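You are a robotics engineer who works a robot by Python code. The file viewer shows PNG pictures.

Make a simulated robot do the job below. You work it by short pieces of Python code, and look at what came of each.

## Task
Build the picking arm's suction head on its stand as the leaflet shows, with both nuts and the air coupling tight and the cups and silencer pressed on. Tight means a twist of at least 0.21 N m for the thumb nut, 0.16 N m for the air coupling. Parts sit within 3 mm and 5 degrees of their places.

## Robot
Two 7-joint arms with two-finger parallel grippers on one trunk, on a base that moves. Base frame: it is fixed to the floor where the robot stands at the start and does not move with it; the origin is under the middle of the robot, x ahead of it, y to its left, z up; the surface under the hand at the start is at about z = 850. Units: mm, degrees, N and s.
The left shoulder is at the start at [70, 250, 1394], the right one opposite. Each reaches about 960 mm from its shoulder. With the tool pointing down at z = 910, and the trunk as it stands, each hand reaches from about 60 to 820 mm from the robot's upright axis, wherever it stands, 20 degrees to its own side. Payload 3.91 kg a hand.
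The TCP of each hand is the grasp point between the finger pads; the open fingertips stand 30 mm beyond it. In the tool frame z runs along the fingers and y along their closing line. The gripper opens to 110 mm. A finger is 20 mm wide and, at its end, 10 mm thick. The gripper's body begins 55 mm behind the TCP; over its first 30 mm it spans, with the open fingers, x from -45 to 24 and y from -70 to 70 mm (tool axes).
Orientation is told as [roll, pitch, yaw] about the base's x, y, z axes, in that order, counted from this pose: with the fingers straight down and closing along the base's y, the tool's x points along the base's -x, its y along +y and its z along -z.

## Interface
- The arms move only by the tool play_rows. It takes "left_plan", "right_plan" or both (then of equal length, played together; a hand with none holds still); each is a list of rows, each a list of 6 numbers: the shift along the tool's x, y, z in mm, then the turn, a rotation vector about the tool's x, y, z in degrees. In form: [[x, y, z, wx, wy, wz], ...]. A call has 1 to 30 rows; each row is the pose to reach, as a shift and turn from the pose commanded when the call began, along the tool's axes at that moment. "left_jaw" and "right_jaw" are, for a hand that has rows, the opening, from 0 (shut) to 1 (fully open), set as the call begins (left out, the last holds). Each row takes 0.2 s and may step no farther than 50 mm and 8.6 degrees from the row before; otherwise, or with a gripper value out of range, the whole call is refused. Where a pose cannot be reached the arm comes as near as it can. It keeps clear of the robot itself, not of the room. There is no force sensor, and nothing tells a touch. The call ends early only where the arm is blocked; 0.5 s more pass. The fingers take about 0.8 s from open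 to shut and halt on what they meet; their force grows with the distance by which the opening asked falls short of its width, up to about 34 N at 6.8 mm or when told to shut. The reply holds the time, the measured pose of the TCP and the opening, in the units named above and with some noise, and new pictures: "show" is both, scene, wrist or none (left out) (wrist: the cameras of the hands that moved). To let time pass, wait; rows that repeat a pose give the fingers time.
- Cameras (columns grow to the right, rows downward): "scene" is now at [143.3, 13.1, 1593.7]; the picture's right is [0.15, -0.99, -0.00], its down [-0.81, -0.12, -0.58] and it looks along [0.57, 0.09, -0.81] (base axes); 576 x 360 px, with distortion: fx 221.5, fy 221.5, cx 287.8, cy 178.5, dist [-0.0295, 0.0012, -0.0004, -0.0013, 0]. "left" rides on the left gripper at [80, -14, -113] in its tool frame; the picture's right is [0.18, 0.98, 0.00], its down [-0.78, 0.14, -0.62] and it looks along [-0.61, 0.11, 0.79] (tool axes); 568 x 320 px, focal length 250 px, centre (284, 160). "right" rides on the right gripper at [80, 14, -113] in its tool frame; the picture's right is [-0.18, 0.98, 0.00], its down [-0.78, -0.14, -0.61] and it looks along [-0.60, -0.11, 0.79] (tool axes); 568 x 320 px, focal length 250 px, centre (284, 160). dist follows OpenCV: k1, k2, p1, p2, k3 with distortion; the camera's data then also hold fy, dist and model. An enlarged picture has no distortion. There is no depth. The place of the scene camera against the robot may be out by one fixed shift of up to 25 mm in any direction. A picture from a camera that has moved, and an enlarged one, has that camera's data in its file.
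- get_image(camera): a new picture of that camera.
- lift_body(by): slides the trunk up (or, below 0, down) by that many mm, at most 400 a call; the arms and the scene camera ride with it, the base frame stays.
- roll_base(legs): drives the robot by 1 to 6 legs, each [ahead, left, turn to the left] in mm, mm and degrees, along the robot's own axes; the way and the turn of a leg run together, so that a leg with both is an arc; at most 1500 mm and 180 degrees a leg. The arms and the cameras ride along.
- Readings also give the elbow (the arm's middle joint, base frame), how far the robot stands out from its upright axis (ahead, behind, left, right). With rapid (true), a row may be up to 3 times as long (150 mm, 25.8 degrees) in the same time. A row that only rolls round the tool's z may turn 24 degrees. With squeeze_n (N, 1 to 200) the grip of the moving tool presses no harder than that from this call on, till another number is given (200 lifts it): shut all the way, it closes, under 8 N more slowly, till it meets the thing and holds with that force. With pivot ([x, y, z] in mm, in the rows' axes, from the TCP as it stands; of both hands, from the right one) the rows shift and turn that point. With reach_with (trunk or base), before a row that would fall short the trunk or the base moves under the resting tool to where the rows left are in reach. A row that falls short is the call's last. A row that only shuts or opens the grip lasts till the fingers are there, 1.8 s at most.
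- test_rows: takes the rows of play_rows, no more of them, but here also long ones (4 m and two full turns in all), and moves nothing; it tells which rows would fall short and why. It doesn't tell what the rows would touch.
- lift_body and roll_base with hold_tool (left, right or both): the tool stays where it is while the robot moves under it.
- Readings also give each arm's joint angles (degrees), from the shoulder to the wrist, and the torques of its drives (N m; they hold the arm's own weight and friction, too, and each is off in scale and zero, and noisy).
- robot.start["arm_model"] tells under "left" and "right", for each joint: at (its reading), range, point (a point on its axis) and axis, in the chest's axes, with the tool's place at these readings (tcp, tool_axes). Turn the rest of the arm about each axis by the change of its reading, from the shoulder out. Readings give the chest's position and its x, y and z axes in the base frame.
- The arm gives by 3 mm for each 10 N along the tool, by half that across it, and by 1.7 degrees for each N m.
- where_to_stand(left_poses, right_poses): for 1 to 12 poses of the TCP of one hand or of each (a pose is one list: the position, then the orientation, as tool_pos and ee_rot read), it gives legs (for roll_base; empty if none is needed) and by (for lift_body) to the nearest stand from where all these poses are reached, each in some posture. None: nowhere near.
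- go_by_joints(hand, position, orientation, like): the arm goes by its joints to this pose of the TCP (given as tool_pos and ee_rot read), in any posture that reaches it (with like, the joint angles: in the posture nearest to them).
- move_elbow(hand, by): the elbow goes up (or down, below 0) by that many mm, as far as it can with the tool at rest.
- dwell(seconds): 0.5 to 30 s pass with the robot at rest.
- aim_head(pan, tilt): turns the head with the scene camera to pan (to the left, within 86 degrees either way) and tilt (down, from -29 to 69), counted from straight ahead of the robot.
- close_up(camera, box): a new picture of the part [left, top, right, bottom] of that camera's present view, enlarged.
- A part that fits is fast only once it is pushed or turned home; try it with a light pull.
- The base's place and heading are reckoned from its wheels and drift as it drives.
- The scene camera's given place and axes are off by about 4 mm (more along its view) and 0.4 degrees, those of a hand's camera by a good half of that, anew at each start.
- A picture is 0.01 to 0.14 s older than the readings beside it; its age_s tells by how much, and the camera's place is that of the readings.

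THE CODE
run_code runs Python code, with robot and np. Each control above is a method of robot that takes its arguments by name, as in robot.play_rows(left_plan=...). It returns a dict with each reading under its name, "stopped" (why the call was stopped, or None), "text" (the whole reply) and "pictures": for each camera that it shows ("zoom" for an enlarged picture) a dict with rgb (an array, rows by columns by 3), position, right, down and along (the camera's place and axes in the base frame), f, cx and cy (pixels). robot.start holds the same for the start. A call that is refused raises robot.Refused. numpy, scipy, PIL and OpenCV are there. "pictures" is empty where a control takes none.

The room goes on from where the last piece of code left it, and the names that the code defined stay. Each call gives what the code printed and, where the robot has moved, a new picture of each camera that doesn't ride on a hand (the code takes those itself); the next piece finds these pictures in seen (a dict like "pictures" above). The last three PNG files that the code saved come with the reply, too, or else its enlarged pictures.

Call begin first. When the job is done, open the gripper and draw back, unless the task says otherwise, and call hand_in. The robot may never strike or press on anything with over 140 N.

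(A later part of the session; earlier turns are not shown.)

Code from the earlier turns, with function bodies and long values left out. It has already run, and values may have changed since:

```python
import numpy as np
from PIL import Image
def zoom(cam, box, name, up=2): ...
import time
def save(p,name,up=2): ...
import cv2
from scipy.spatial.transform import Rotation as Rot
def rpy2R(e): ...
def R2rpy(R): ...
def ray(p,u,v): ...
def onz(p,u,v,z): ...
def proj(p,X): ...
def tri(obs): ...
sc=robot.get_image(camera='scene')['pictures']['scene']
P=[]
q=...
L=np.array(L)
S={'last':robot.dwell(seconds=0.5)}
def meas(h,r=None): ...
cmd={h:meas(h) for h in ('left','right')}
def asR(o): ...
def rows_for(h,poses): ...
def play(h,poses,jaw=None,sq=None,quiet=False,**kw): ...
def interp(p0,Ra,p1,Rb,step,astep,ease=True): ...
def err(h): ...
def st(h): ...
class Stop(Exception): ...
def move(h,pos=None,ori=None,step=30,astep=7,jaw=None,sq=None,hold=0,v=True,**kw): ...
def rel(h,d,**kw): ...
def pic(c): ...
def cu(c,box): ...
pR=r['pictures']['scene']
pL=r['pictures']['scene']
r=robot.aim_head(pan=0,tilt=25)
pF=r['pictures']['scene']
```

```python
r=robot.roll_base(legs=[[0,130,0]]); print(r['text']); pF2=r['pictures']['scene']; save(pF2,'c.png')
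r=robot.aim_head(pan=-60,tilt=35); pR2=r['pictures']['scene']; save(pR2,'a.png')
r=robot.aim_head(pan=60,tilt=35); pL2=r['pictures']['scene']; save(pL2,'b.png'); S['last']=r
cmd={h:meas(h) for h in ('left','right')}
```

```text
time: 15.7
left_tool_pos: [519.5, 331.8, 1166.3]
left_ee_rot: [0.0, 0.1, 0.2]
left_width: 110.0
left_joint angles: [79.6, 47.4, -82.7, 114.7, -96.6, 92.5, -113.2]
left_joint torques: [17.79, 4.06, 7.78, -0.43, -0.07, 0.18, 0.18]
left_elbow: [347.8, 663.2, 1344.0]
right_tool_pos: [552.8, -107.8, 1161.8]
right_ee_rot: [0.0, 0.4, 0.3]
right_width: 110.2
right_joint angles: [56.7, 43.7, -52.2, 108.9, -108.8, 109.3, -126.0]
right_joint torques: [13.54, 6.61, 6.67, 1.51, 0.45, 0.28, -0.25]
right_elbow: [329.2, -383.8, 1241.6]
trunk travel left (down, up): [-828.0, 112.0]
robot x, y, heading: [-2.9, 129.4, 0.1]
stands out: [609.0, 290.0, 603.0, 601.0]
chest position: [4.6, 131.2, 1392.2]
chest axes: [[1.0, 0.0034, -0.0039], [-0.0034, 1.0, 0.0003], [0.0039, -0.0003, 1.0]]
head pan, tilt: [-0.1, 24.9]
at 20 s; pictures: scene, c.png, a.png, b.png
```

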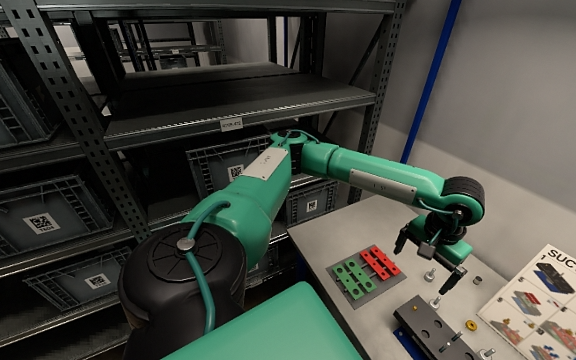

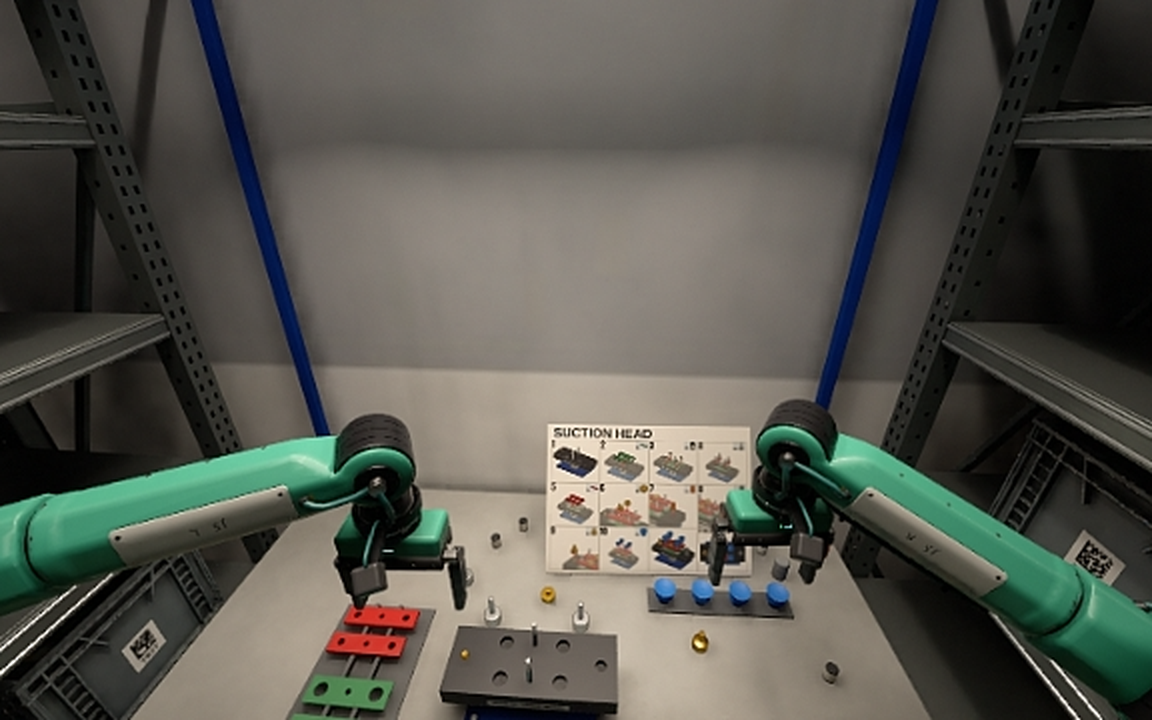

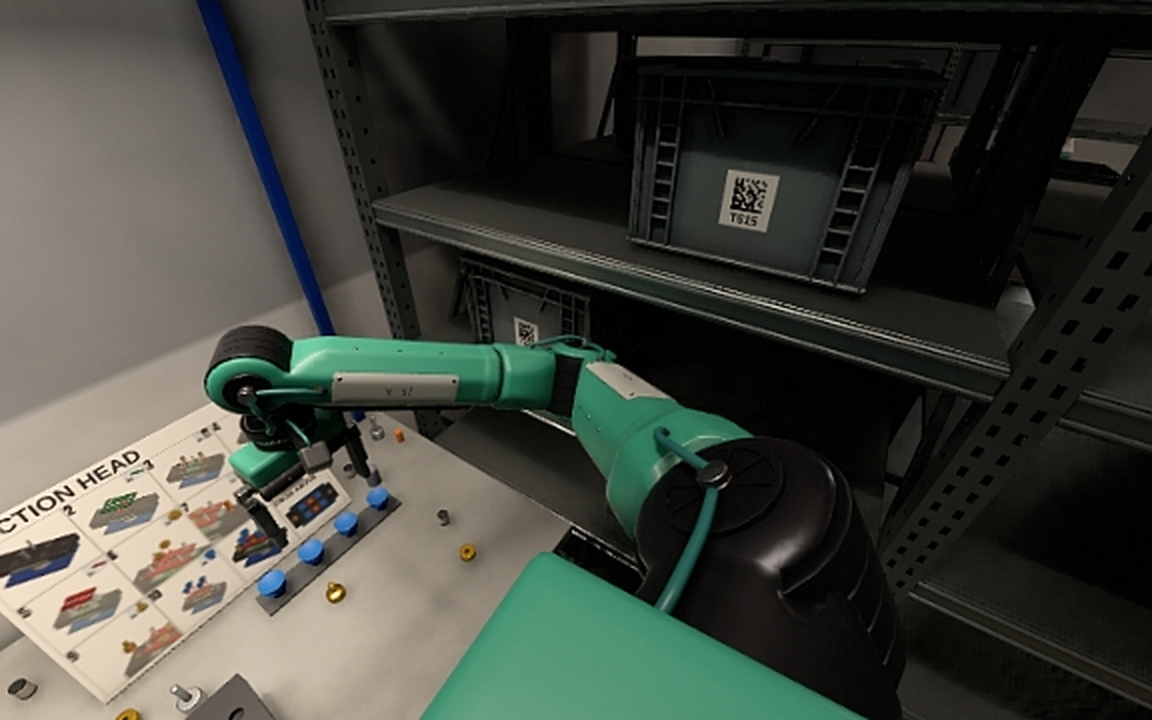

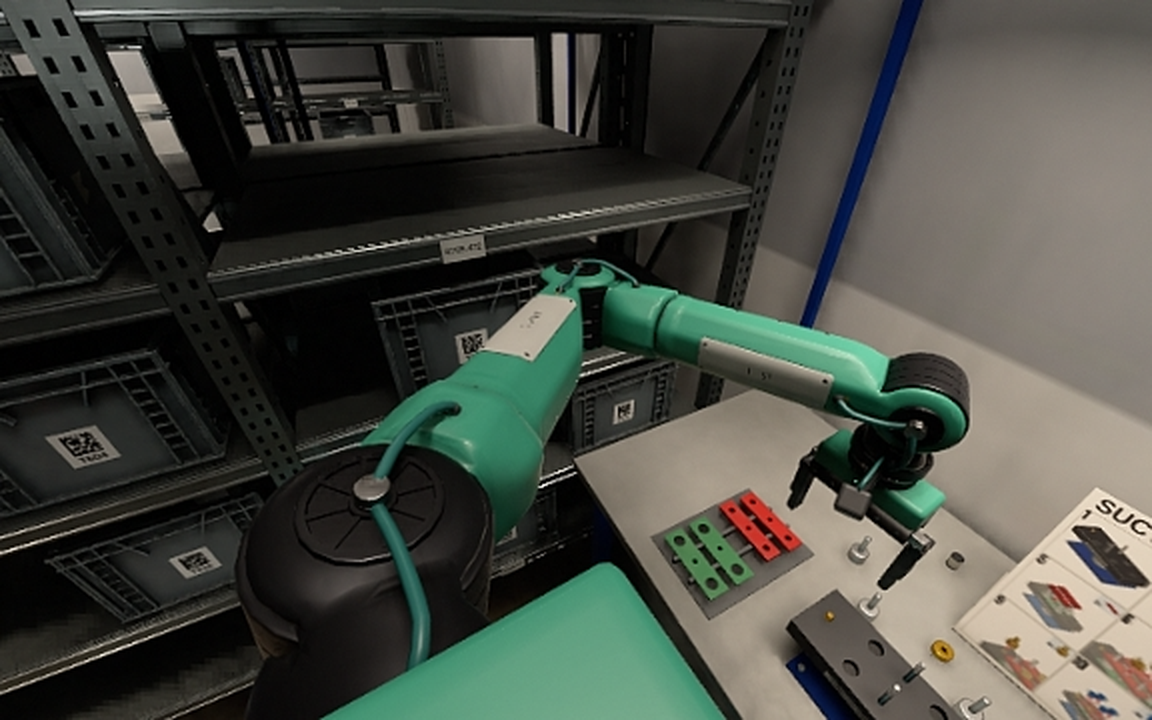

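```python
def T(*o): return tri([(p,u/2,v/2) for p,u,v in o])
print('R shelf far top corner',T((pF,876,323),(pF2,951,323),(pR,309,222),(pR2,374,200)))
print('R shelf near top corner',T((pR,1042,470),(pR2,1012,368)))
print('R upper shelf far top',T((pF,932,113),(pF2,1023,115)))
print('L shelf far top corner',T((pF,90,317),(pF2,162,316),(pL,706,176),(pL2,751,189)))
print('L shelf near top',T((pL,216,246),(pL2,207,275)))
print('table front-left',T((pL,554,422),(pL2,574,459),(sc,183,402)))
print('leaf TL',T((pF,484,424),(pF2,547,425),(sc,546,153),(pL,995,433),(pL2,1096,488)))
print('leaf TR',T((pF,686,426),(pF2,750,427),(sc,767,175),(pR,184,420)))
print('leaf BL',T((pF,481,573),(pF2,545,573),(sc,538,301),(pL2,955,628),(pR2,108,701)))
print('fil1',T((pF,465,527),(pF2,523,527),(sc,524,260)))
print('fil4',onz(pF2,496/2,545/2,850))
print('studs',T((pF,436,660),(pF2,528,659),(sc,501,357)),T((pF,449,626),(pF2,534,625),(sc,511,336)))
print('hole',T((pF,514,665),(pF2,601,665),(sc,566,370)))
print('stem4',onz(pR2,377/2,436/2,850),'orange',onz(pR2,400/2,441/2,850),'sil',onz(pR,316/2,529/2,850), 'fil3',onz(pR,292/2,521/2,850))
```

```text
R shelf far top corner [ 857.93 -502.87 1389.43]
R shelf near top corner [ -66.63 -415.05 1403.74]
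R upper shelf far top [ 860.34 -500.31 1699.93]
L shelf far top corner [ 893.41  861.96 1387.46]
L shelf near top [ -50.84  949.26 1379.4 ]
table front-left [444.94 808.8  878.07]
leaf TL [ 949.33  190.42 1124.37]
leaf TR [ 941.91 -231.07 1123.84]
leaf BL [796.34 192.71 867.29]
fil1 [918.59 252.32 867.23]
fil4 [881.48 309.91 850.  ]
studs [554.55 200.34 985.94] [614.   198.17 971.7 ]
hole [572.4   93.19 942.47]
stem4 [ 912.52 -385.04  850.  ] orange [ 851.1  -402.08  850.  ] sil [ 808.89 -283.95  850.  ] fil3 [ 867.15 -270.28  850.  ]
at 20 s; pictures: none, as the robot has not moved
```

```python
r=robot.aim_head(pan=0,tilt=55); pD1=r['pictures']['scene']; save(pD1,'a.png')
r=robot.roll_base(legs=[[0,105,0]]); print(r['text']); pD2=r['pictures']['scene']; save(pD2,'b.png'); S['last']=r
cmd={h:meas(h) for h in ('left','right')}
def clear():
    r=S['last']; el=r['left_elbow']; er=r['right_elbow']
    return round(944-0.092*el[0]-el[1]-87), round(er[1]-(-421-0.095*er[0])-87)
print(clear())
```

```text
time: 23.4
left_tool_pos: [519.2, 439.2, 1166.2]
left_ee_rot: [0.0, 0.1, 0.3]
left_width: 110.0
left_joint angles: [79.6, 47.4, -82.7, 114.7, -96.6, 92.5, -113.2]
left_joint torques: [18.02, 4.16, 8.03, -0.38, -0.07, 0.18, 0.17]
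left_elbow: [346.7, 770.8, 1343.5]
right_tool_pos: [553.9, -1.5, 1162.0]
right_ee_rot: [0.0, 0.4, 0.3]
right_width: 110.2
right_joint angles: [56.7, 43.7, -52.2, 108.9, -108.8, 109.3, -126.0]
right_joint torques: [12.61, 6.6, 6.86, 1.22, 0.44, 0.31, -0.21]
right_elbow: [329.4, -273.6, 1238.8]
trunk travel left (down, up): [-828.0, 112.0]
robot x, y, heading: [2.5, 237.0, 0.7]
stands out: [609.0, 290.0, 603.0, 601.0]
chest position: [4.4, 238.2, 1393.0]
chest axes: [[1.0, 0.0037, -0.0039], [-0.0037, 1.0, 0.0003], [0.0039, -0.0003, 1.0]]
head pan, tilt: [0.1, 54.9]
(54, 92)
at 23 s; pictures: scene, a.png, b.png
```

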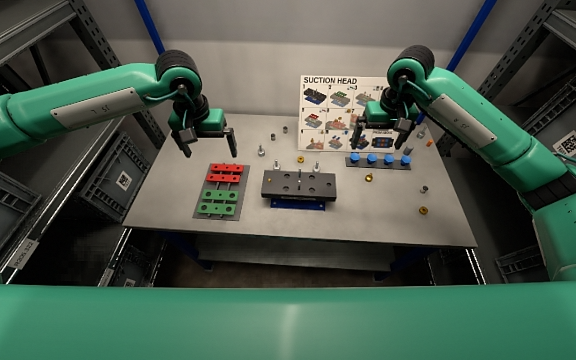

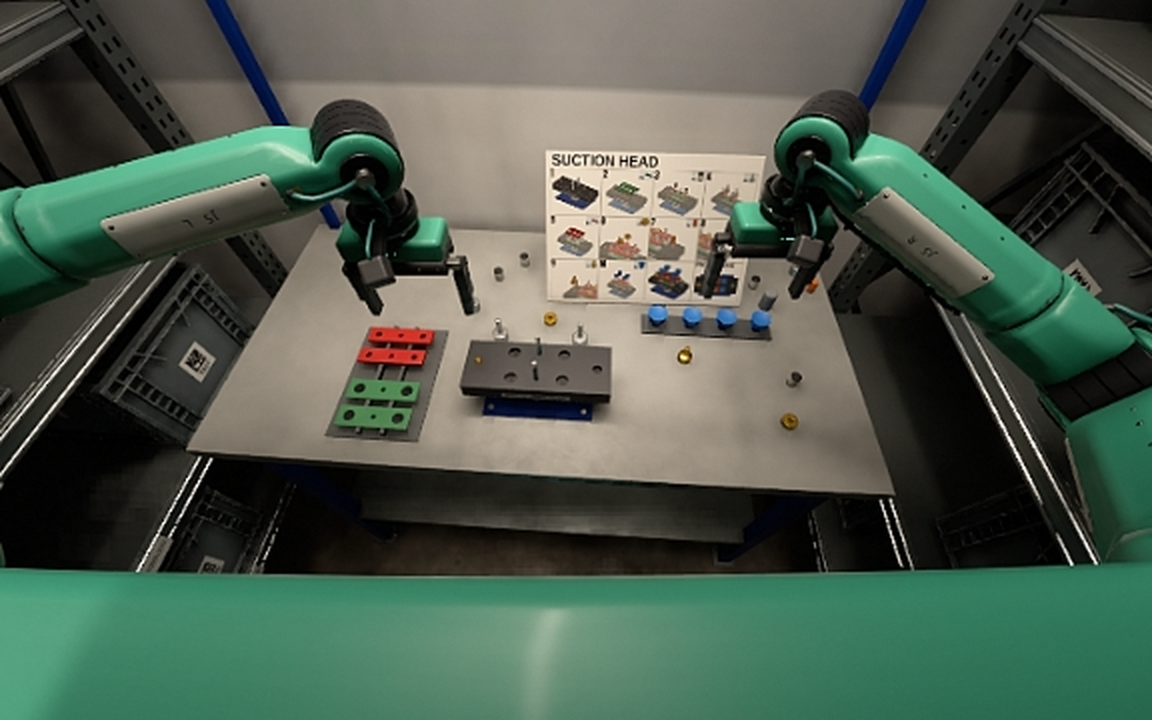

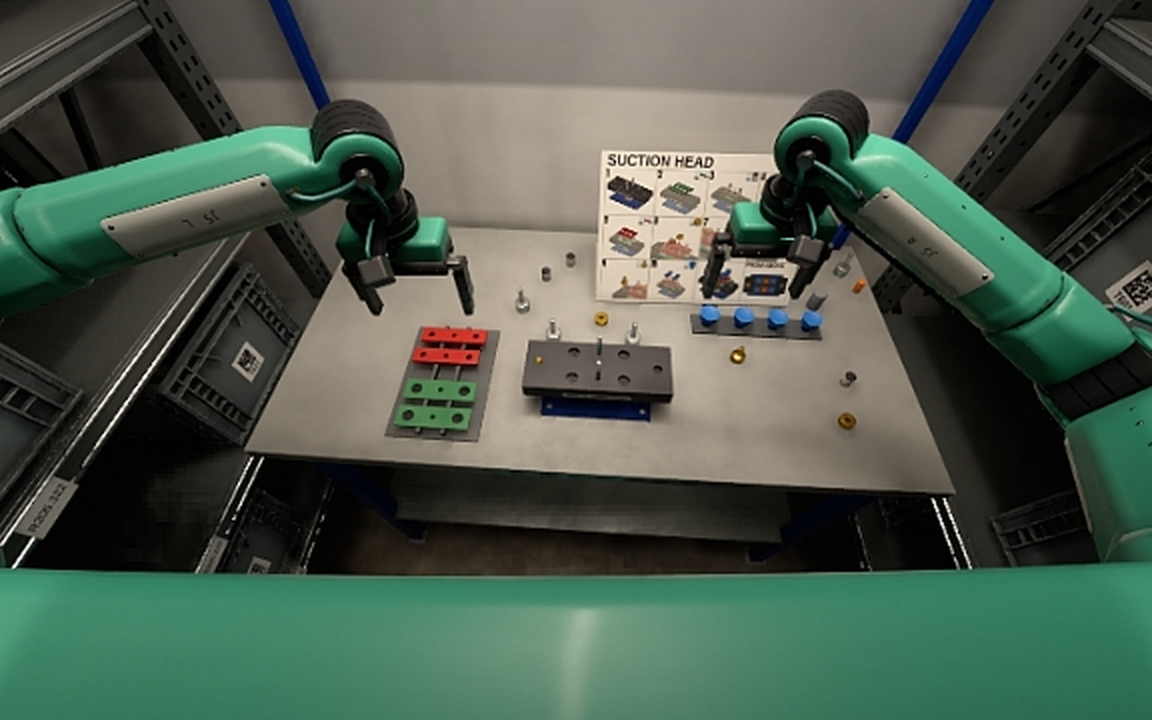

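```python
def el(): 
    r=S['last']; print('elbows',r['left_elbow'],r['right_elbow'],'clear',clear(),'chest',r['chest position'])
r=robot.move_elbow(hand='left',by=-80); S['last']=r; print(r['stopped']); st('left'); el()
move('left',[519,340,1166],[0,0,0],step=25); el()
move('left',[500,230,1130],[0,0,0],step=25); el()
save(pic('left'),'a.png')
```

```text
None
left t 24.4 pos [519.2, 439.2, 1166.2] rot [-0.1, 0.2, 0.2] w 110.0 err [0. 0. 0.] [-0.1  0.1 -0.1] q [63.3, 43.7, -62.2, 114.7, -104.2, 105.3, -115.6]
elbows [340.0, 755.4, 1263.6] [327.3, -275.6, 1237.9] clear (70, 89) chest [4.8, 238.8, 1392.8]
left t 26.3 pos [517.0, 339.7, 1166.3] rot [0.0, 0.1, 0.2] w 110.0 err [-2.  -0.3  0.3] [-0.   0.1  0.2] q [73.1, 32.6, -75.1, 111.1, -101.5, 100.2, -104.3]
elbows [400.3, 691.6, 1297.6] [328.5, -278.1, 1239.9] clear (129, 87) chest [4.9, 238.3, 1393.3]
left t 27.9 pos [499.7, 228.9, 1130.1] rot [0.1, 0.2, -0.2] w 110.0 err [-0.3 -1.1  0.1] [ 0.1  0.2 -0.2] q [71.4, 17.8, -79.7, 104.7, -106.3, 98.5, -96.3]
elbows [436.4, 595.7, 1272.8] [328.5, -278.1, 1239.9] clear (221, 87) chest [4.4, 236.6, 1393.3]
at 28 s; pictures: scene, a.png
```

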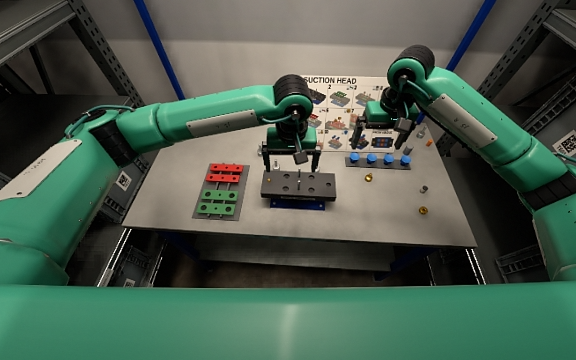

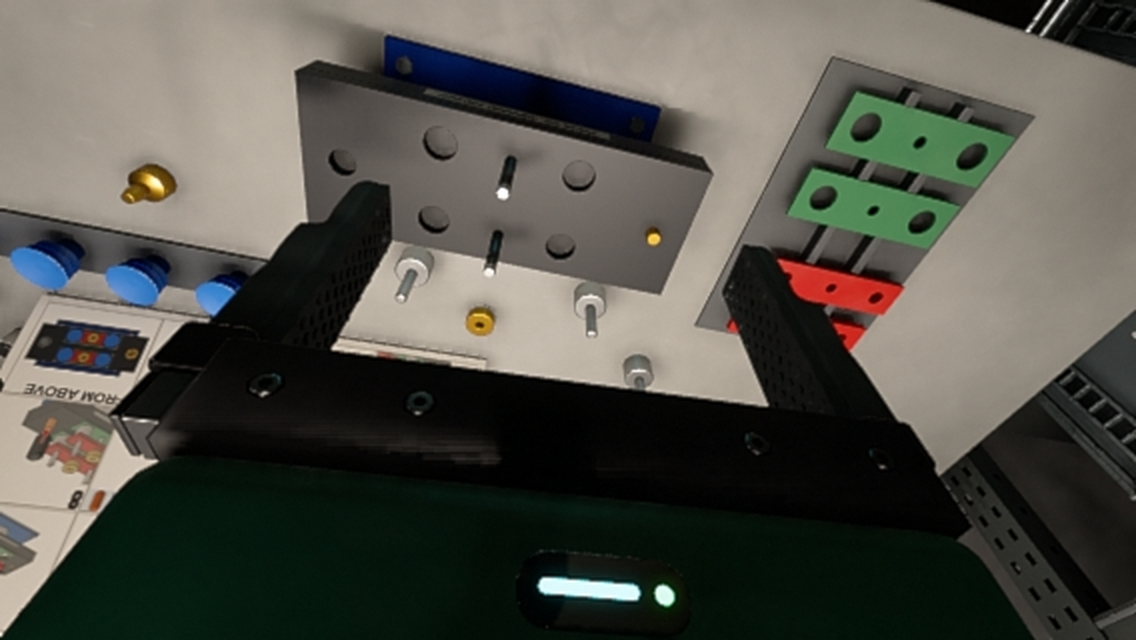

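```python
print('foot L',onz(pD2,420/2,540/2,0),'foot R',onz(pD2,752/2,560/2,0))
print('lower shelf',T((pD1,383,522),(pD2,417,520),(sc,380,503)),T((pD1,745,542),(pD2,781,541),(sc,720,565)))
for z in (100,200,300): print(z,onz(pD2,417/2,520/2,z),onz(pD2,781/2,541/2,z))
print('table',onz(pD2,244/2,451/2,850),onz(pD2,955/2,494/2,850))
print('table',T((pD1,187,451),(pD2,244,451),(sc,183,402)),T((pD1,894,494),(pD2,955,494),(sc,858,540)))
z=cu('left',[140,20,370,160]); save(z,'a.png')
z=cu('left',[220,60,315,145]); save(z,'b.png'); print(z['rgb'].shape,z['f'],z['cx'],z['cy'])
z=cu('left',[340,20,530,180]); save(z,'c.png')
```

```text
foot L [486.4  772.86   0.  ] foot R [ 425.86 -351.21    0.  ]
lower shelf [552.88 814.47 -45.35] [ 431.84 -351.14  260.13]
100 [527.36 761.7  100.  ] [ 464.41 -420.45  100.  ]
200 [501.58 726.64 200.  ] [ 442.85 -376.27  200.  ]
300 [475.8  691.58 300.  ] [ 421.29 -332.08  300.  ]
table [450.29 837.91 850.  ] [ 375.83 -412.4   850.  ]
table [450.2  839.3  847.55] [ 378.22 -417.71  843.3 ]
(320, 568, 3) 940.1 346.1 376.5
at 28 s; pictures: a.png, b.png, c.png
```

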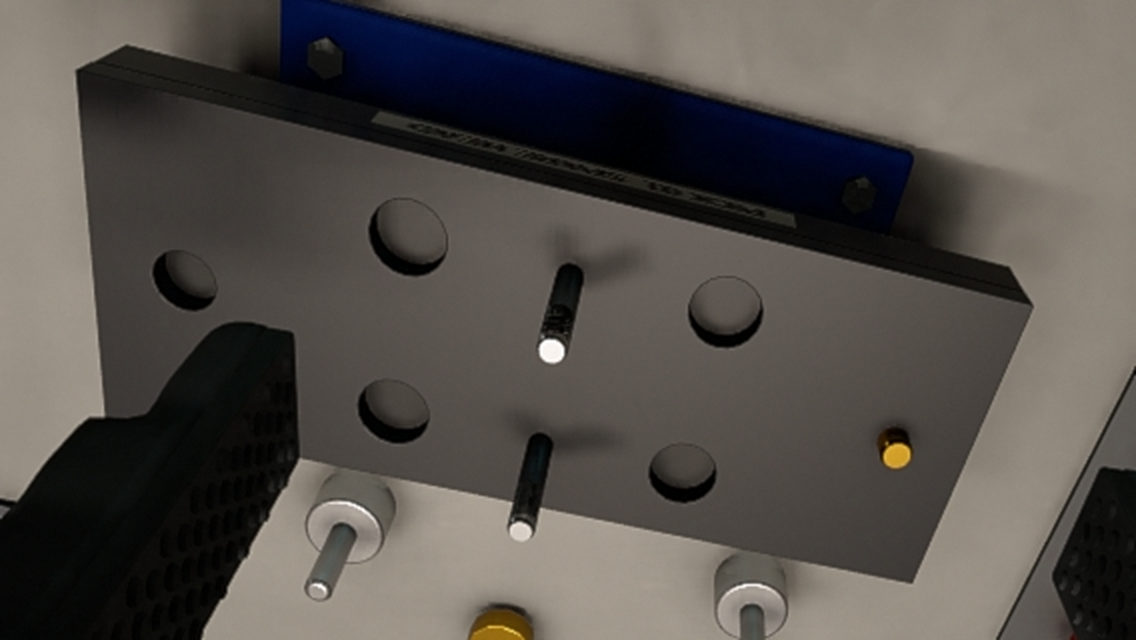

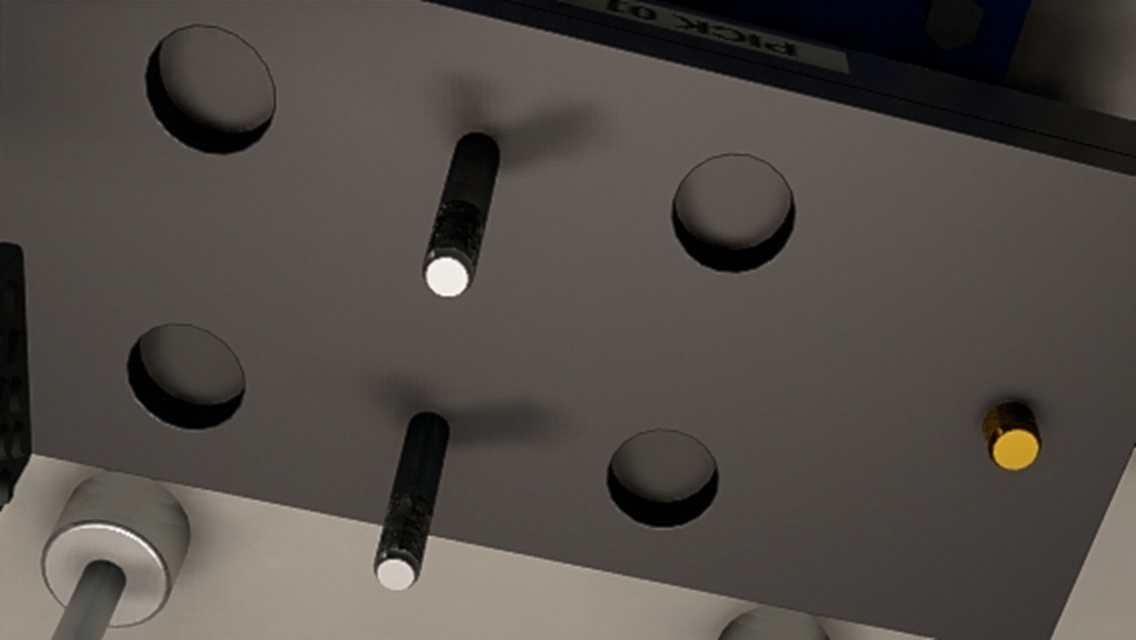

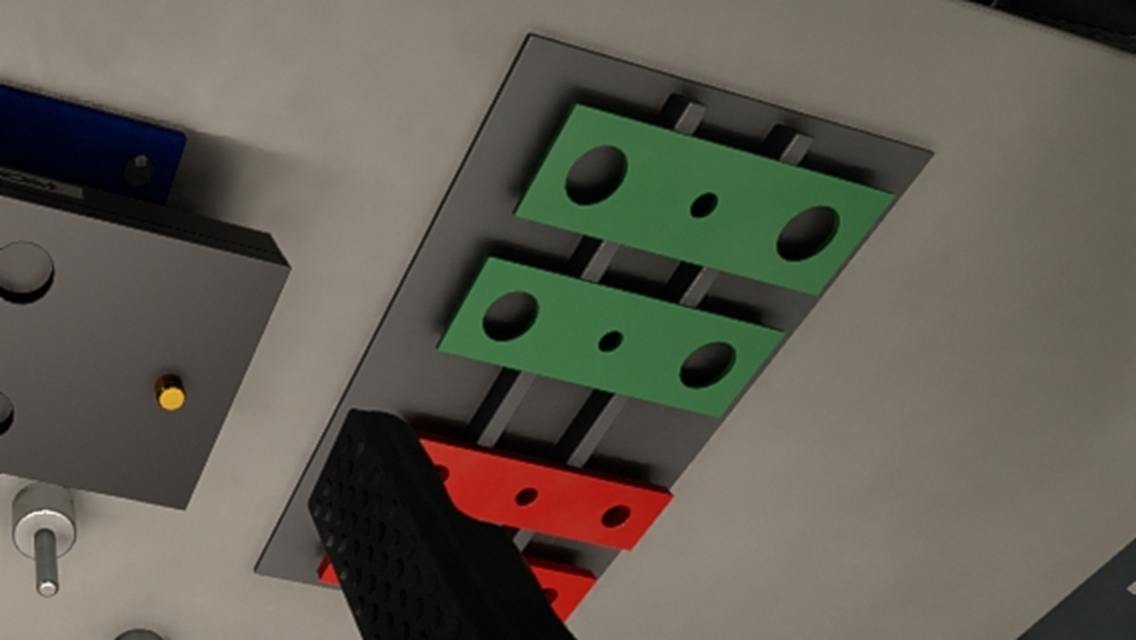

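```python
r=robot.roll_base(legs=[[70,-15,0]]); print(r['text']); S['last']=r
cmd={h:meas(h) for h in ('left','right')}; el()
for h,P,o in (('left',[881,310,880],[0,-25,0]),('right',[912,-385,880],[0,-30,-20])):
    print(robot.where_to_stand(**{h+'_poses':[P+o]})['text'])
```

```text
time: 29.6
left_tool_pos: [570.7, 216.6, 1130.2]
left_ee_rot: [0.0, 0.1, -0.2]
left_width: 110.0
left_joint angles: [71.4, 17.8, -79.7, 104.8, -106.2, 98.5, -96.3]
left_joint torques: [20.43, 2.05, 8.13, 1.41, -0.12, 0.05, 0.13]
left_elbow: [506.5, 577.6, 1272.1]
right_tool_pos: [623.7, -15.5, 1162.3]
right_ee_rot: [0.1, 0.4, 0.3]
right_width: 110.2
right_joint angles: [56.7, 43.8, -52.1, 109.1, -108.7, 109.4, -125.9]
right_joint torques: [12.6, 6.61, 6.8, 1.43, 0.23, 0.32, -0.2]
right_elbow: [398.5, -288.7, 1239.1]
trunk travel left (down, up): [-828.0, 112.0]
robot x, y, heading: [73.6, 222.9, 0.2]
stands out: [608.0, 290.0, 419.0, 602.0]
chest position: [75.5, 223.9, 1392.2]
chest axes: [[1.0, 0.0037, -0.0036], [-0.0036, 1.0, 0.0007], [0.0036, -0.0007, 1.0]]
head pan, tilt: [0.1, 54.9]
elbows [506.5, 577.6, 1272.1] [398.5, -288.7, 1239.1] clear (233, 83) chest [75.5, 223.9, 1392.2]
legs: [[0.0, 0.0, -15.0]]
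by: -300.0
legs: [[0.0, -150.0, 0.0], [0.0, 0.0, 30.0]]
by: -300.0
at 30 s; pictures: scene
```

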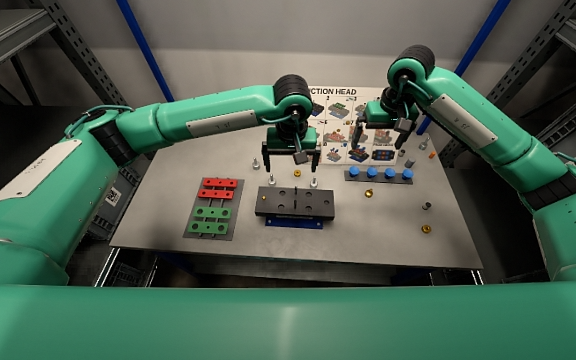

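```python
t0=time.time()
move('left',[540,200,1100],[0,0,0],step=25); el()
v1=cu('left',[130,0,400,152]); save(v1,'a.png'); print(time.time()-t0)
move('left',[640,200,1100],[0,25,0],step=25); el()
v2=cu('left',[130,0,400,152]); save(v2,'b.png')
save(pic('left'),'c.png')
```

```text
left t 30.5 pos [540.3, 199.5, 1098.8] rot [0.0, 0.1, -0.2] w 110.0 err [ 0.3 -0.5 -1.2] [ 0.   0.1 -0.2] q [68.6, 16.0, -82.6, 106.9, -109.5, 96.9, -92.1]
elbows [506.5, 565.9, 1253.0] [398.5, -288.7, 1239.1] clear (245, 83) chest [75.5, 223.4, 1392.3]
1.1464745998382568
left t 31.8 pos [640.3, 199.2, 1099.4] rot [0.1, 25.2, -0.1] w 110.0 err [ 0.3 -0.8 -0.6] [ 0.09  0.2  -0.14] q [72.5, 8.5, -80.3, 71.7, -86.4, 102.7, -116.1]
elbows [520.1, 513.8, 1271.4] [400.4, -290.1, 1237.3] clear (295, 82) chest [77.3, 221.4, 1391.4]
at 32 s; pictures: scene, a.png, b.png, c.png
```

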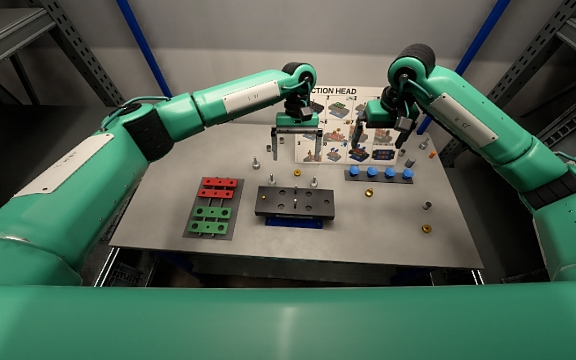

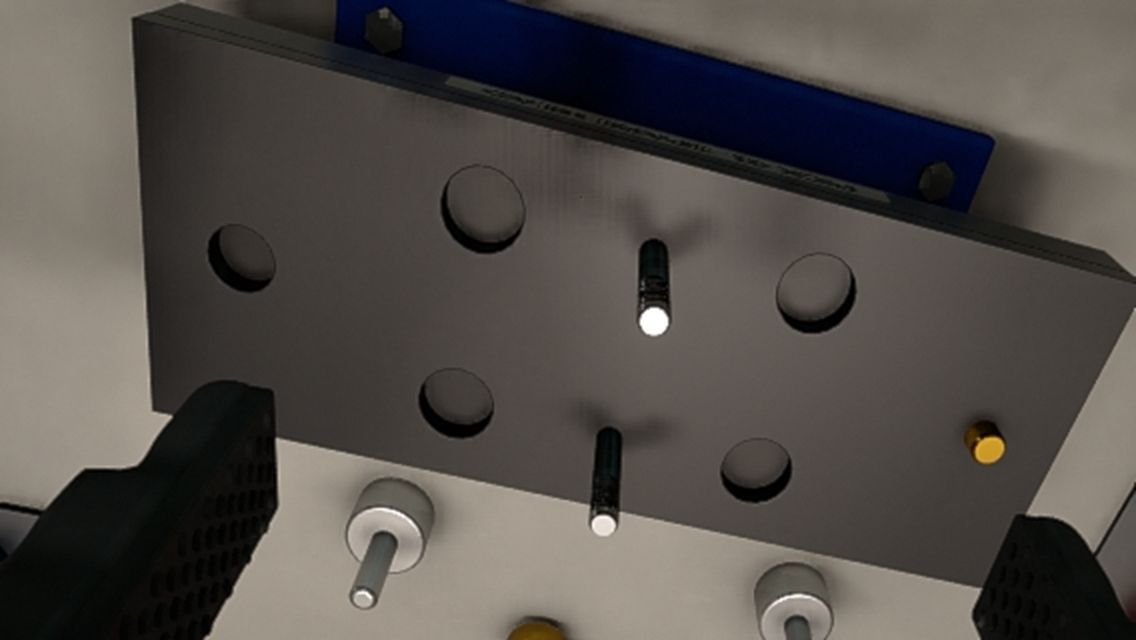

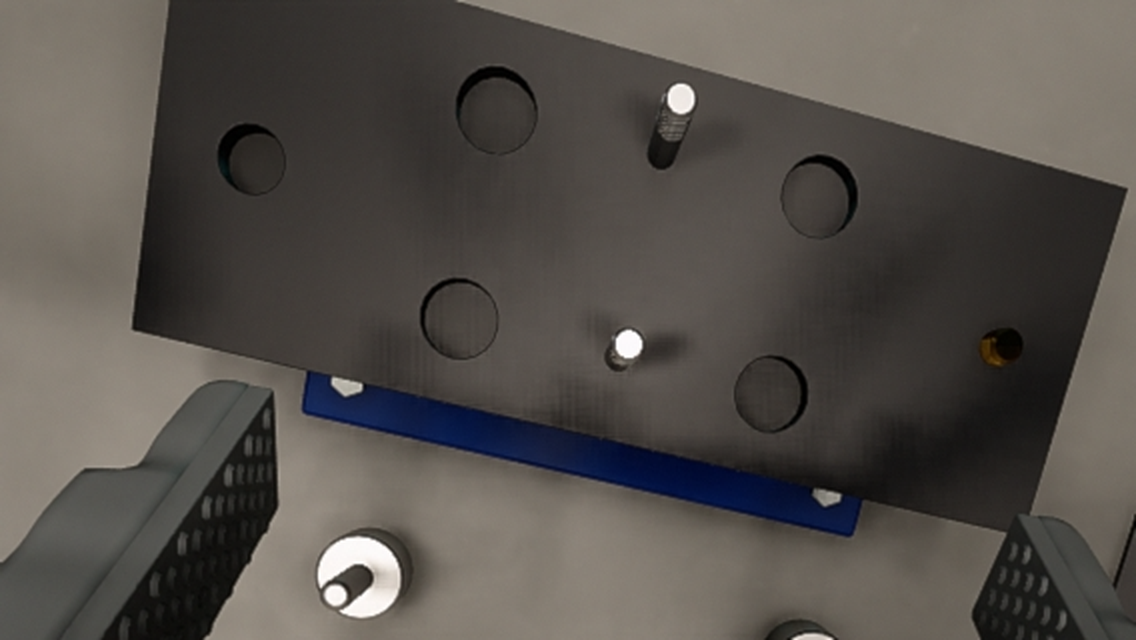

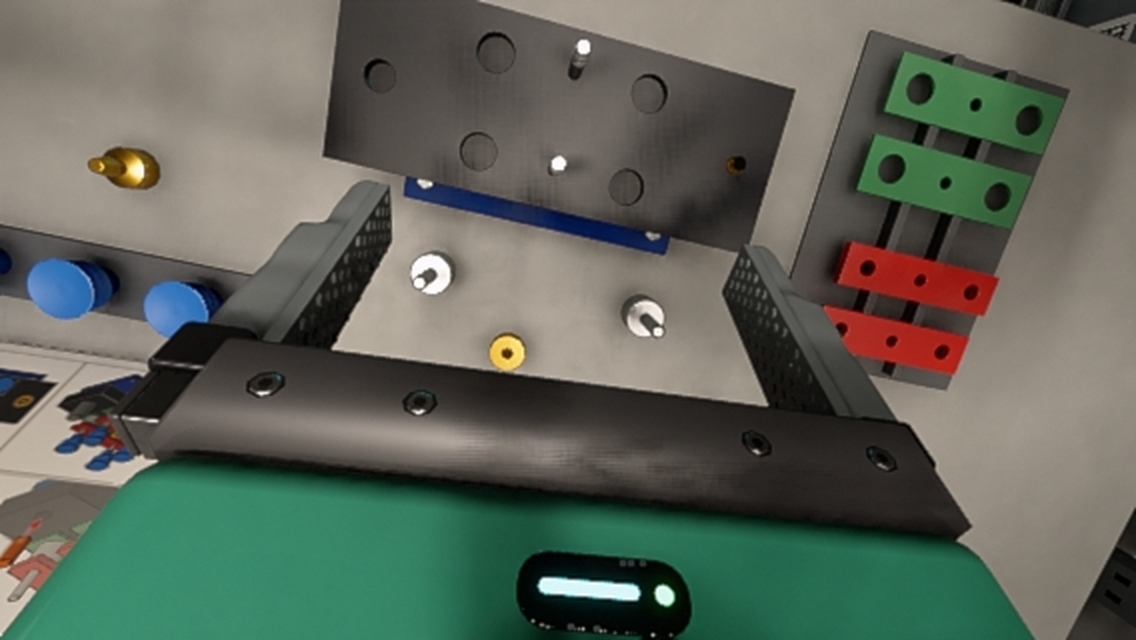

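```python
from scipy.ndimage import map_coordinates, gaussian_filter, gaussian_filter1d
from scipy.optimize import least_squares
F={}
for n,a,b in (('hNR',(483,208),(497,110)),('hNL',(816,293),(819,196)),('hFR',(456,402),(459,318)),('hFL',(756,470),(771,393)),('hE',(242,258),(252,159)),('sN',(654,321),(681,98)),('sF',(604,524),(628,343)),('nip',(988,449),(1008,344)),('cFR',(153,410),(133,329)),('stem3',(363,598),(336,595))):
    F[n]=T((v1,*a),(v2,*b)); print(n,F[n],proj(v1,F[n])*2-a,proj(v2,F[n])*2-b)
def samp(img,uv):
    return map_coordinates(img,[uv[...,1]-0.5,uv[...,0]-0.5],order=1,mode='nearest')
def gray(p): return p['rgb'].astype(float).mean(2)
def fitc(pts,r=None,c0=None,scale=0.15):
    c0=pts.mean(0) if c0 is None else c0
    if r is None:
        s=least_squares(lambda x:np.linalg.norm(pts-x[:2],axis=1)-x[2],np.r_[c0[:2],np.linalg.norm(pts-c0[:2],axis=1).mean()],loss='cauchy',f_scale=scale); return s.x[:2],s.x[2],s.fun
    s=least_squares(lambda x:np.linalg.norm(pts-x,axis=1)-r,c0[:2],loss='cauchy',f_scale=scale); return s.x,r,s.fun
def circ(p,c,r,pol=1,win=1.5,img=None,fixr=False,arc=None,search=3.0,log=True,it=2):
    """horizontal circle at height c[2]; pol=+1: brighter outside, -1: darker outside, 0: either"""
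    g=gray(p) if img is None else img
    if log and img is None: g=np.log(g+12)
    g=gaussian_filter(g,0.7)
    c=np.array(c,float); th=np.radians(np.arange(0,360,5.) if arc is None else np.linspace(arc[0],arc[1],48))
    U=np.stack([np.cos(th),np.sin(th),0*th],1)
    f=(lambda x:x*pol) if pol else np.abs
    if search>0:
        dx=np.arange(-search,search+.01,0.25); G=np.stack(np.meshgrid(dx,dx),-1).reshape(-1,2); C=c+np.c_[G,np.zeros(len(G))]
        d=f(samp(g,proj(p,C[:,None]+U*(r+.3)))-samp(g,proj(p,C[:,None]+U*(r-.3))))
        c=C[np.argmax((np.sign(d)*np.sqrt(np.abs(d))).sum(1))]
    for k in range(it):
        w=win if k==0 else min(win,0.6)
        rs=np.arange(r-w,r+w,0.03)
        uv=proj(p,c+U[:,None]*rs[None,:,None]); H,W=g.shape
        ok=((uv[...,0]>1)&(uv[...,0]<W-1)&(uv[...,1]>1)&(uv[...,1]<H-1)).all(1)
        d=f(gaussian_filter1d(samp(g,uv),2,axis=1,order=1,mode='nearest')); j=d.argmax(1)
        ok&=(j>0)&(j<len(rs)-1)
        if ok.sum()<8: return None
        pts=(c+U*rs[j][:,None])[ok,:2]
        cc,rr,res=fitc(pts,r if fixr else None,c)
        c=np.r_[cc,c[2]]; r=rr
    return dict(c=c,r=r,rms=np.median(np.abs(res))*1.48,n=(np.abs(res)<0.25).sum()/len(th),pts=np.c_[pts,np.full(len(pts),c[2])])
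def draw(p,name,circles=(),pts=(),up=2,lines=()):
    im=cv2.resize(p['rgb'],None,fx=up,fy=up,interpolation=cv2.INTER_CUBIC)
    th=np.radians(np.arange(0,360,10.))
    for c,r in circles:
        uv=proj(p,np.array(c)+r*np.stack([np.cos(th),np.sin(th),0*th],1))*up-0.5
        for u,v in uv: cv2.circle(im,(int(round(u*8)),int(round(v*8))),8,(255,0,255),-1,cv2.LINE_AA,3)
    for X in pts:
        u,v=proj(p,X)*up-0.5; cv2.drawMarker(im,(int(round(u)),int(round(v))),(0,255,255),cv2.MARKER_CROSS,9,1)
    for a,b in lines:
        a=proj(p,a)*up-.5;b=proj(p,b)*up-.5; cv2.line(im,tuple(int(x*8) for x in a),tuple(int(x*8) for x in b),(255,255,0),1,cv2.LINE_AA,3)
    if name: Image.fromarray(im).save(name)
    return im
for v,nm in ((v1,'a.png'),(v2,'b.png')):
    cs=[]
    for n in ('hNR','hNL','hFR','hFL','hE','sN','sF'):
        o=circ(v,F[n],{'hE':9,'sN':3,'sF':3}.get(n,10.5),pol=-1 if n[0]=='s' else 1); print(n,o['c'],round(o['r'],2),round(o['rms'],2),round(o['n'],2)); cs.append((o['c'],o['r']))
    draw(v,nm,cs)
```

```text
hNR [536.4  155.26 926.69] [-5.35 -0.89] [5.07 1.32]
hNL [542.15 245.12 927.33] [-4.7  -0.98] [4.56 0.61]
hFR [590.53 151.66 926.35] [-5.05 -0.63] [5.19 1.09]
hFL [596.16 241.74 926.76] [-4.25 -0.9 ] [4.43 0.65]
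hE [559.87  93.59 927.04] [-6.01 -0.67] [5.94 1.74]
sN [539.63 200.19 978.15] [-5.89 -1.08] [5.84 1.1 ]
sF [593.56 196.77 977.13] [-5.84 -0.95] [6.29 1.08]
nip [572.96 303.19 937.74] [-3.5  -0.91] [3.62 0.36]
cFR [608.01  65.77 927.04] [-5.58 -0.21] [6.01 1.37]
stem3 [675.97 122.56 909.46] [-4.26 -0.21] [4.84 0.66]
hNR [536.73 156.76 926.69] 10.74 0.13 0.96
hNL [542.19 246.35 927.33] 10.68 0.1 0.93
hFR [590.8  153.38 926.35] 10.64 0.13 0.9
hFL [596.24 243.15 926.76] 10.59 0.11 0.9
hE [559.87  95.24 927.04] 8.67 0.12 0.97
sN [539.75 201.59 978.15] 3.2 0.08 0.99
sF [593.92 198.27 977.13] 3.1 0.11 0.93
hNR [536.77 153.9  926.69] 10.78 0.14 0.97
hNL [542.69 243.9  927.33] 10.74 0.13 0.93
hFR [590.84 150.55 926.35] 10.87 0.11 1.0
hFL [596.61 240.44 926.76] 10.72 0.09 0.9
hE [559.98  92.12 927.04] 8.75 0.07 0.99
sN [539.82 198.92 978.15] 3.15 0.09 1.0
sF [593.83 195.52 977.13] 3.19 0.09 1.0
at 32 s; pictures: a.png, b.png
```

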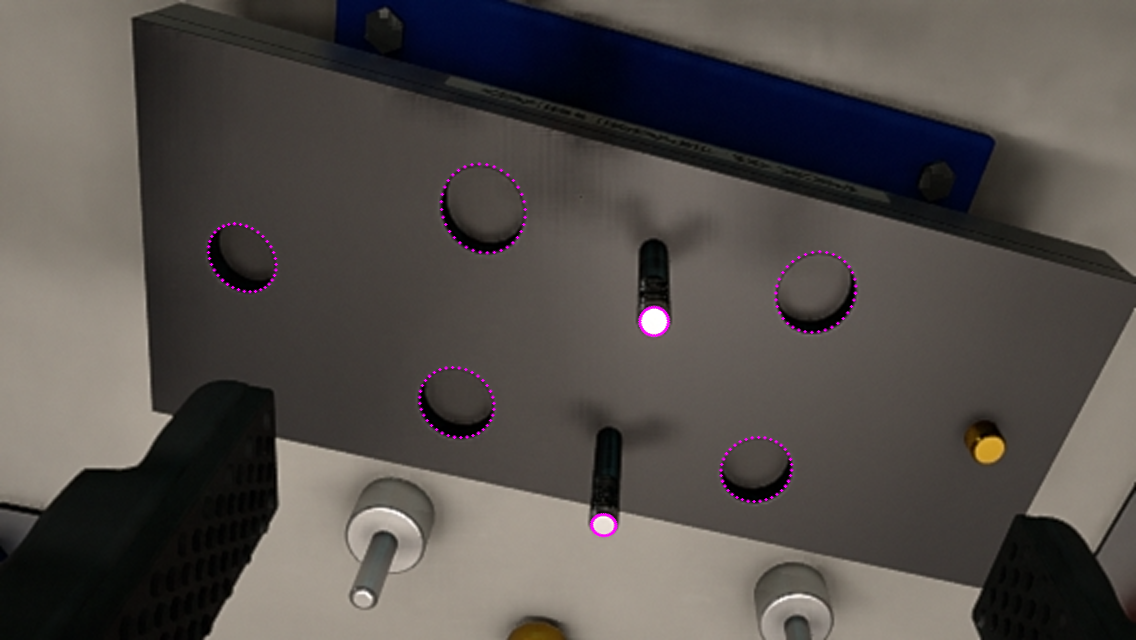

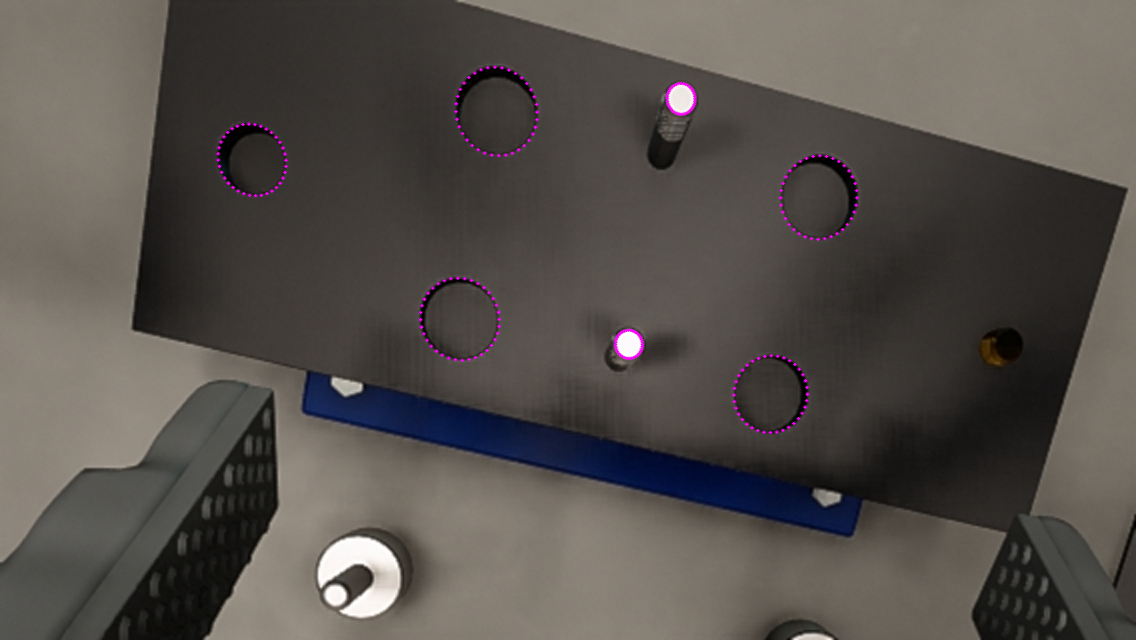

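```python
RAD={'hNR':10.7,'hNL':10.7,'hFR':10.7,'hFL':10.7,'hE':8.7,'sN':3.15,'sF':3.15}
def fingers_mask(h):  # tool-frame boxes for occlusion test
    pass
def look(h,X,half=95/2/1.0,base=None):
    """close-up centred on world point X; half = half width in base pixels"""
    base=base or pic(h); u,v=proj(base,X); hh=half*320/568
    u=np.clip(u,half,568-half); v=np.clip(v,hh,320-hh)
    return cu(h,[u-half,v-hh,u+half,v+hh])
VIEWS=[]
def calview(h,names=None):
    b=pic(h); r=S['last']; obs={}; pics={}
    for n in (names or RAD):
        u,v=proj(b,F[n])
        if not(12<u<556 and 12<v<170): continue
        z=look(h,F[n],48,b)
        o=circ(z,F[n],RAD[n],pol=-1 if n[0]=='s' else 1,search=4.5 if n[0]=='h' else 4)
        if o and o['n']>0.8 and abs(o['r']-RAD[n])<0.5:
            uv=proj(z,o['c']); obs[n]=((uv[0]-z['cx'])/z['f'],(uv[1]-z['cy'])/z['f'],o['r'])
    d=dict(h=h,obs=obs,pos=b['position'],R=np.stack([b['right'],b['down'],b['along']],1),tool=meas(h),cmd=cmd[h],chest=np.array(r['chest position']),base=r['robot x, y, heading'],q=r[h+'_joint angles'],t=r['time'])
    VIEWS.append(d); print(len(VIEWS)-1,list(obs)); return d
calview('left')
for P,o in (([580,200,1070],[0,12,0]),([540,200,1060],[0,0,0]),([540,240,1060],[0,0,0]),([540,160,1060],[0,0,0]),([540,200,1060],[0,0,0]),([540,200,1120],[0,0,0])):
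    move('left',P,o,step=25,hold=2); calview('left')
el()
```

```text
0 ['hNR', 'hNL', 'hFR', 'hFL', 'hE', 'sN', 'sF']
left t 32.9 pos [578.9, 198.3, 1068.4] rot [0.2, 11.9, -0.2] w 110.0 err [-1.1 -1.7 -1.6] [ 0.2  -0.1  -0.24] q [69.9, 14.4, -84.5, 92.3, -98.0, 93.8, -103.0]
1 ['hNR', 'hNL', 'hFR', 'hFL', 'hE', 'sF']
left t 33.9 pos [538.1, 199.3, 1060.3] rot [-0.1, 0.2, 0.0] w 110.0 err [-1.9 -0.7  0.3] [-0.1  0.2  0. ] q [69.5, 16.5, -88.8, 105.5, -110.3, 90.6, -91.6]
2 ['hNR', 'hNL', 'hFR', 'hFL', 'hE', 'sN', 'sF']
left t 35.0 pos [537.6, 240.3, 1059.0] rot [-0.2, 0.3, -0.1] w 110.0 err [-2.4  0.3 -1. ] [-0.2  0.3 -0.1] q [69.5, 22.4, -88.9, 109.3, -110.2, 89.8, -93.5]
3 ['hNR', 'hNL', 'hFL', 'hE', 'sN', 'sF']
left t 36.4 pos [539.5, 160.6, 1061.1] rot [-0.1, 0.3, 0.0] w 110.0 err [-0.5  0.6  1.1] [-0.1  0.3  0. ] q [69.9, 10.8, -89.2, 100.6, -110.0, 90.6, -90.7]
4 ['hNR', 'hNL', 'hFR', 'hFL', 'hE', 'sN', 'sF']
left t 37.5 pos [541.2, 199.1, 1061.3] rot [-0.1, 0.3, -0.1] w 110.0 err [ 1.2 -0.9  1.3] [-0.1  0.3 -0.1] q [70.1, 16.5, -89.2, 105.0, -109.8, 90.1, -91.9]
5 ['hNR', 'hNL', 'hFR', 'hFL', 'hE', 'sN', 'sF']
left t 38.5 pos [541.4, 199.1, 1119.9] rot [-0.2, 0.3, -0.1] w 110.0 err [ 1.4 -0.9 -0.1] [-0.2  0.3 -0.1] q [73.5, 16.4, -84.8, 107.3, -105.0, 94.9, -90.7]
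6 ['hNR', 'hNL', 'hFR', 'hFL', 'hE', 'sN', 'sF']
elbows [514.2, 570.3, 1280.0] [398.0, -290.9, 1240.1] clear (239, 81) chest [77.6, 222.4, 1393.3]
at 39 s; pictures: scene, 126_zoom.png, 127_zoom.png, 128_zoom.png
```

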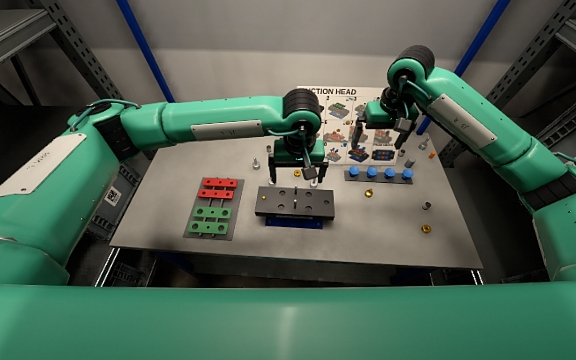

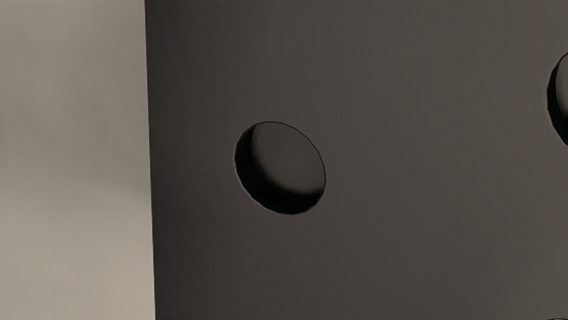

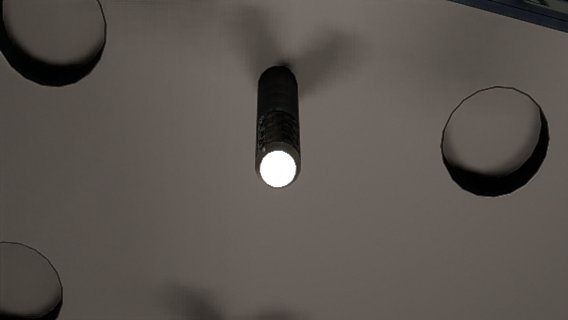

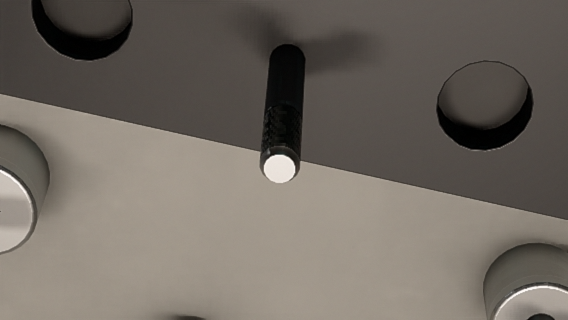

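```python
def model(a=90,b=54,e=105,hs=51):
    return {'hNR':np.array([-b/2,-a/2,0]),'hNL':np.array([-b/2,a/2,0]),'hFR':np.array([b/2,-a/2,0]),'hFL':np.array([b/2,a/2,0]),'hE':np.array([0,-e,0.]),'sN':np.array([-b/2,0,hs]),'sF':np.array([b/2,0,hs])}
def Rz(d): return Rot.from_euler('z',d,degrees=True).as_matrix()
def rv(x): return Rot.from_rotvec(np.radians(x)).as_matrix()
def reproj(C,R,M,obs):
    out=[]
    for n,o in obs.items():
        d=R.T@(M[n]-C); out+= [(d[0]/d[2]-o[0])*d[2],(d[1]/d[2]-o[1])*d[2]]
    return np.array(out)
O0=np.array([566.5,198.5,926.8]); Y0=-3.65
def res(x):
    M={n:O0+Rz(Y0)@v for n,v in model(90,*x[:3]).items()}
    return np.concatenate([reproj(v['pos']+x[3+6*i:6+6*i],rv(x[6+6*i:9+6*i])@v['R'],M,v['obs']) for i,v in enumerate(VIEWS)])
s=least_squares(res,np.r_[54,105,51,np.zeros(6*len(VIEWS))]); print(s.x[:3],s.fun.std())
for i,v in enumerate(VIEWS):
    d=s.x[3+6*i:9+6*i]; C=v['pos']+d[:3]; R=rv(d[3:])@v['R']
    # displacement at the stand
    ds=C+rv(d[3:])@(O0-v['pos'])-O0
    print(i,'true-read at stand',ds,'rot',d[3:],'read-cmd',v['tool'][0]-v['cmd'][0],'chest',v['chest'],v['base'],'mount',v['tool'][1].T@(v['pos']-v['tool'][0]))
```

```text
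[ 53.99 105.03  50.37] 0.01727247980369589
0 true-read at stand [-0.35  1.31 -1.79] rot [-0.06 -0.16  0.01] read-cmd [ 0.3 -0.8 -0.6] chest [  77.3  221.4 1391.4] [73.4, 223.0, 0.2] mount [  80.89  -15.85 -113.04]
1 true-read at stand [ 0.79  0.91 -2.06] rot [ 0.01 -0.29 -0.01] read-cmd [-1.1 -1.7 -1.6] chest [  77.3  221.3 1391.4] [73.4, 223.0, 0.2] mount [  82.09  -14.3  -114.89]
2 true-read at stand [ 0.3   0.29 -1.64] rot [-0.14 -0.3  -0.09] read-cmd [-1.9 -0.7  0.3] chest [  77.7  221.2 1391.4] [73.4, 223.0, 0.2] mount [  80.9   -14.8  -113.39]
3 true-read at stand [-0.16 -0.43 -0.72] rot [-0.19 -0.29 -0.07] read-cmd [-2.4  0.3 -1. ] chest [  77.3  221.  1391.4] [73.4, 223.0, 0.2] mount [  79.87  -15.73 -113.43]
4 true-read at stand [-0.68 -0.33 -1.12] rot [-0.08 -0.21 -0.12] read-cmd [-0.5  0.6  1.1] chest [  77.2  221.7 1391.4] [73.4, 223.0, 0.2] mount [  80.29  -14.39 -111.66]
5 true-read at stand [-0.86  0.01 -1.25] rot [-0.09 -0.35 -0.18] read-cmd [ 1.2 -0.9  1.3] chest [  76.2  221.9 1389.4] [73.4, 223.0, 0.2] mount [  79.77  -15.04 -112.96]
6 true-read at stand [-1.42  0.61 -0.89] rot [-0.07 -0.29 -0.09] read-cmd [ 1.4 -0.9 -0.1] chest [  77.6  222.4 1393.3] [73.4, 223.0, 0.2] mount [  78.87  -15.53 -113.14]
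at 39 s; pictures: none, as the robot has not moved
```

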